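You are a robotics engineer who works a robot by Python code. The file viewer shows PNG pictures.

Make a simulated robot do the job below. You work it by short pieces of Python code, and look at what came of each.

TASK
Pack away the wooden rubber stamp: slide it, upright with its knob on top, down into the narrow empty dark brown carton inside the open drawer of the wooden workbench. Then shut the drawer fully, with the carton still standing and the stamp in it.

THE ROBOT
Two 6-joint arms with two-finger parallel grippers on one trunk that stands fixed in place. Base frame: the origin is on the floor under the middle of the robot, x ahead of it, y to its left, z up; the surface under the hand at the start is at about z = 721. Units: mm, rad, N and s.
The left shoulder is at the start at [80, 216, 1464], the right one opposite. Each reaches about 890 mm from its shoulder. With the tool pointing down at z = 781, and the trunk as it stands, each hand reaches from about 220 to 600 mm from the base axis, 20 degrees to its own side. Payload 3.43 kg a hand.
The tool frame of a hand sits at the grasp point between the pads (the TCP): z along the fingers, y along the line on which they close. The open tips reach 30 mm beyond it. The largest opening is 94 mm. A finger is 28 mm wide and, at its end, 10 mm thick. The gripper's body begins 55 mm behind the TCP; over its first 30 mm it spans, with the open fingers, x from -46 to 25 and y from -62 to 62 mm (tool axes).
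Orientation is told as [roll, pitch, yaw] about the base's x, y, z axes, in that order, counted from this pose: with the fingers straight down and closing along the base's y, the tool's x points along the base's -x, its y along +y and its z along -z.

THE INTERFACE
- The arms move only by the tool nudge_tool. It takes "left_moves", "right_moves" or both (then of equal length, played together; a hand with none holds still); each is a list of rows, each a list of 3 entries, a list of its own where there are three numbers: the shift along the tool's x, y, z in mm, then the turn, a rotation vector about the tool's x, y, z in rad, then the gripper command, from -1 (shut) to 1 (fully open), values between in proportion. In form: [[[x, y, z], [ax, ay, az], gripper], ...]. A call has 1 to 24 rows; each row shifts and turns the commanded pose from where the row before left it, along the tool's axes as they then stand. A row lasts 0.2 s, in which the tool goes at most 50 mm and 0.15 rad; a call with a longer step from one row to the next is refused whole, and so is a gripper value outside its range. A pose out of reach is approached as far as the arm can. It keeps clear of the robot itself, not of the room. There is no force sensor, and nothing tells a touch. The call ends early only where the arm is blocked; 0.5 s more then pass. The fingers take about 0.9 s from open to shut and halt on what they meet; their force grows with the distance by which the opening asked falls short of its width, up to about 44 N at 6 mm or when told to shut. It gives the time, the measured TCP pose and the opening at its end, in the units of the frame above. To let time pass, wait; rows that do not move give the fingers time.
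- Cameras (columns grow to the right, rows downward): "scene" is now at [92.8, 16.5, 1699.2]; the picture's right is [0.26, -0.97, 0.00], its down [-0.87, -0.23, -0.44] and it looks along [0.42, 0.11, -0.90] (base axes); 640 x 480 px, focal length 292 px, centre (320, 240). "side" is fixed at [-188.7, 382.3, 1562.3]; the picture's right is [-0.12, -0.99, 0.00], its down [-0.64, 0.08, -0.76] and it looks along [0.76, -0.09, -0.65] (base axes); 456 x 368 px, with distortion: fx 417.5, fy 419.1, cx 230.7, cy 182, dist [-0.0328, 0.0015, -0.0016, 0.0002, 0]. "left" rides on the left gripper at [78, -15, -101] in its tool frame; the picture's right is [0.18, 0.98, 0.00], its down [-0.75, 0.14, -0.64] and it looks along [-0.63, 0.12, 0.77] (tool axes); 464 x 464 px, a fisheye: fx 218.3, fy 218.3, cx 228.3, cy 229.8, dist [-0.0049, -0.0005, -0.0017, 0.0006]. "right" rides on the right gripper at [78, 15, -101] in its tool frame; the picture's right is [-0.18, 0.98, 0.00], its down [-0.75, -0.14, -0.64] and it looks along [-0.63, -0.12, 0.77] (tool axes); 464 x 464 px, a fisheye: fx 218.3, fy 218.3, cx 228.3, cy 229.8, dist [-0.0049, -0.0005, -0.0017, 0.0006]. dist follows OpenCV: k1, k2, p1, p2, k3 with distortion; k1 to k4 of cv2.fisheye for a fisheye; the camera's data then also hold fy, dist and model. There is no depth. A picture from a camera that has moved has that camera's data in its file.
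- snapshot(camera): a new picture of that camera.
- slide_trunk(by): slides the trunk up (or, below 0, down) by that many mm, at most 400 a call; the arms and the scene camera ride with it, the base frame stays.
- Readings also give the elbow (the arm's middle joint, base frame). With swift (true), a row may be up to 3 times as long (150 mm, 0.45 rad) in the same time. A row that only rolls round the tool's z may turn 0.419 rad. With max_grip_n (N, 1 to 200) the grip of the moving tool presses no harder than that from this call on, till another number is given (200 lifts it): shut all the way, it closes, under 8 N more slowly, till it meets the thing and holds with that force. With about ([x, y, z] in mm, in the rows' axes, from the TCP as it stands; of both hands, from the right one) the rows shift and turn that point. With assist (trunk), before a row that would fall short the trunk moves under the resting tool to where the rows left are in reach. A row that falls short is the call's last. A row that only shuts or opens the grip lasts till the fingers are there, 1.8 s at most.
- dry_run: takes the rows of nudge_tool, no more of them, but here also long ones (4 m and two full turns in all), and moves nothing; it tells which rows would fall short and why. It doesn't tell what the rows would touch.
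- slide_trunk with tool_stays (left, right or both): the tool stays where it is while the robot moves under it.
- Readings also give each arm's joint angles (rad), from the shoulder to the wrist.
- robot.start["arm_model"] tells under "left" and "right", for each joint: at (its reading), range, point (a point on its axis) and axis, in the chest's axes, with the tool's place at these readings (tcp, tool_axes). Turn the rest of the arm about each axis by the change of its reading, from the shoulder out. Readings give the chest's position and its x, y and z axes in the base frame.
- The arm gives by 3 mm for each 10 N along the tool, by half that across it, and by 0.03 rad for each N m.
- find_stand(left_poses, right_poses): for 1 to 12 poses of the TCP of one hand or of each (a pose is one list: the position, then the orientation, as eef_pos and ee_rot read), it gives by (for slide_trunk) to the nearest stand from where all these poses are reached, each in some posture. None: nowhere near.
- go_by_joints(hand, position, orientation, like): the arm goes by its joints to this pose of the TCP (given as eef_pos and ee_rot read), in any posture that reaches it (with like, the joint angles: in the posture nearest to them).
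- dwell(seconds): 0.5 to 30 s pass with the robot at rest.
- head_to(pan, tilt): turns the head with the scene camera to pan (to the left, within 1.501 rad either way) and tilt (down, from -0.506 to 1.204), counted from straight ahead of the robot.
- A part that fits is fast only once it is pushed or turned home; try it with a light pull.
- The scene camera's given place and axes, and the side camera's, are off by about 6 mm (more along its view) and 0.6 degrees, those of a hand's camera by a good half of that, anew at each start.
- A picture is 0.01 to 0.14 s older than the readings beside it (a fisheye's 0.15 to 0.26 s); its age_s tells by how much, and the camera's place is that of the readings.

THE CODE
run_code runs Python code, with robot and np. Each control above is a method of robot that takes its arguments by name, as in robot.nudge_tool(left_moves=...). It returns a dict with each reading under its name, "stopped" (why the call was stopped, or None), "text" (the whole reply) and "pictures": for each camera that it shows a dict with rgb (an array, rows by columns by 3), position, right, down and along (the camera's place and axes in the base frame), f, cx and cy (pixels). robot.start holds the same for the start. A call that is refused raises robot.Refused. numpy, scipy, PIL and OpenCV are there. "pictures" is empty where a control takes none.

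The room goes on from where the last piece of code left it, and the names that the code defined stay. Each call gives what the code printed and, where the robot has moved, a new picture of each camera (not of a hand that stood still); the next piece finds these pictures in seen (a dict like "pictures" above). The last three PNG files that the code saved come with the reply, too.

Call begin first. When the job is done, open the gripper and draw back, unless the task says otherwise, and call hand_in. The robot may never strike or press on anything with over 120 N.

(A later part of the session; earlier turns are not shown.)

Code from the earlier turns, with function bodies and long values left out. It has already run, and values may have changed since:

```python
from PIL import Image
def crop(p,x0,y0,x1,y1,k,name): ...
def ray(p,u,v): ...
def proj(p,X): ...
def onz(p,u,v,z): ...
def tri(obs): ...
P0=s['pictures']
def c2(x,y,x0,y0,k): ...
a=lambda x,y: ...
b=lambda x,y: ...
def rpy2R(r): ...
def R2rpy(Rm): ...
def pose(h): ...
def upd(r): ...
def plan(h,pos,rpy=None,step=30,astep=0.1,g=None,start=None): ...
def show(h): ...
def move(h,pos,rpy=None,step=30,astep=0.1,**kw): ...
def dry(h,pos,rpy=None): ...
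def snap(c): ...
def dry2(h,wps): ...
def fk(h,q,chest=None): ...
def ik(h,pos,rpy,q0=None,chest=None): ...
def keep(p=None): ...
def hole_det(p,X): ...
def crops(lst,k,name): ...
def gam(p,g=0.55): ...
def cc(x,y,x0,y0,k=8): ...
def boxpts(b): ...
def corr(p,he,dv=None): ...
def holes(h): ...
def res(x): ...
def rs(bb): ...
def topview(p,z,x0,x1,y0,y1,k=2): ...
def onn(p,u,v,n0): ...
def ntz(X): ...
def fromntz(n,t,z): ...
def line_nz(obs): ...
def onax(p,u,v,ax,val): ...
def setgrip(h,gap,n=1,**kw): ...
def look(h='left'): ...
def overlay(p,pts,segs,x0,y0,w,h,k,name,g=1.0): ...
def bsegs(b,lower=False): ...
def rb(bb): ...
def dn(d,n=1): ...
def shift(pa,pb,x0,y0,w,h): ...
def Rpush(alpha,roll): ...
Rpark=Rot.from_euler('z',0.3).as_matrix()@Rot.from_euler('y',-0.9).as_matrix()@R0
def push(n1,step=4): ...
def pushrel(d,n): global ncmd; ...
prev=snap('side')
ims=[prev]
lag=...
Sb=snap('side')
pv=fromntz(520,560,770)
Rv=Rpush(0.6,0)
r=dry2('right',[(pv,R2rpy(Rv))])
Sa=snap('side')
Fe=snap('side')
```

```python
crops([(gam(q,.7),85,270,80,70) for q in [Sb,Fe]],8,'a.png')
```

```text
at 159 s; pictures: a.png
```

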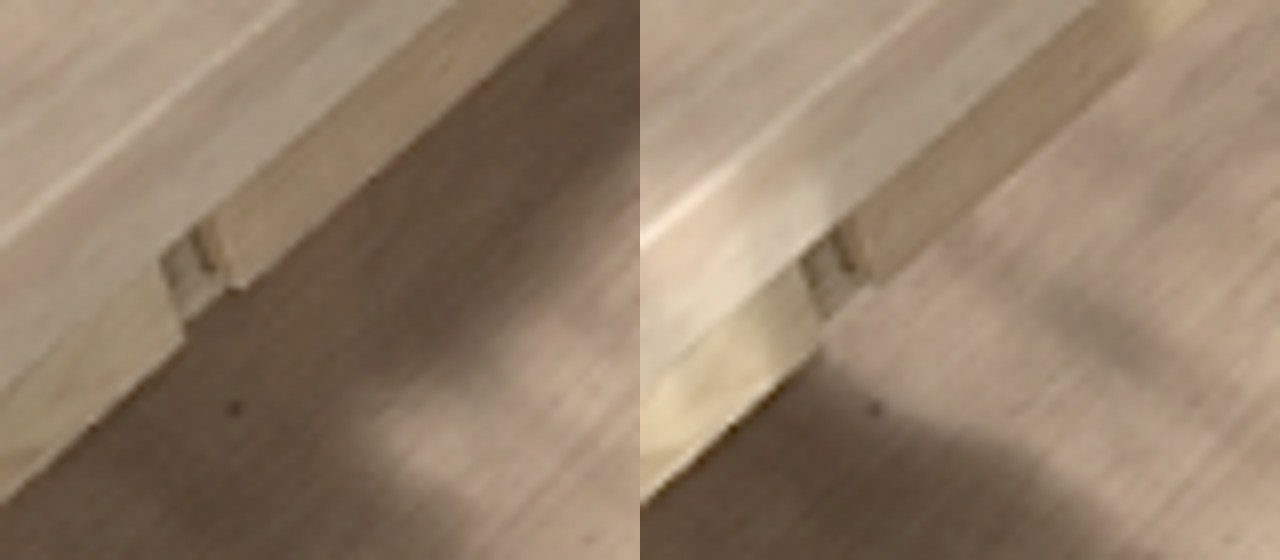

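Request:
hand_in()

```text
Handed in.
```

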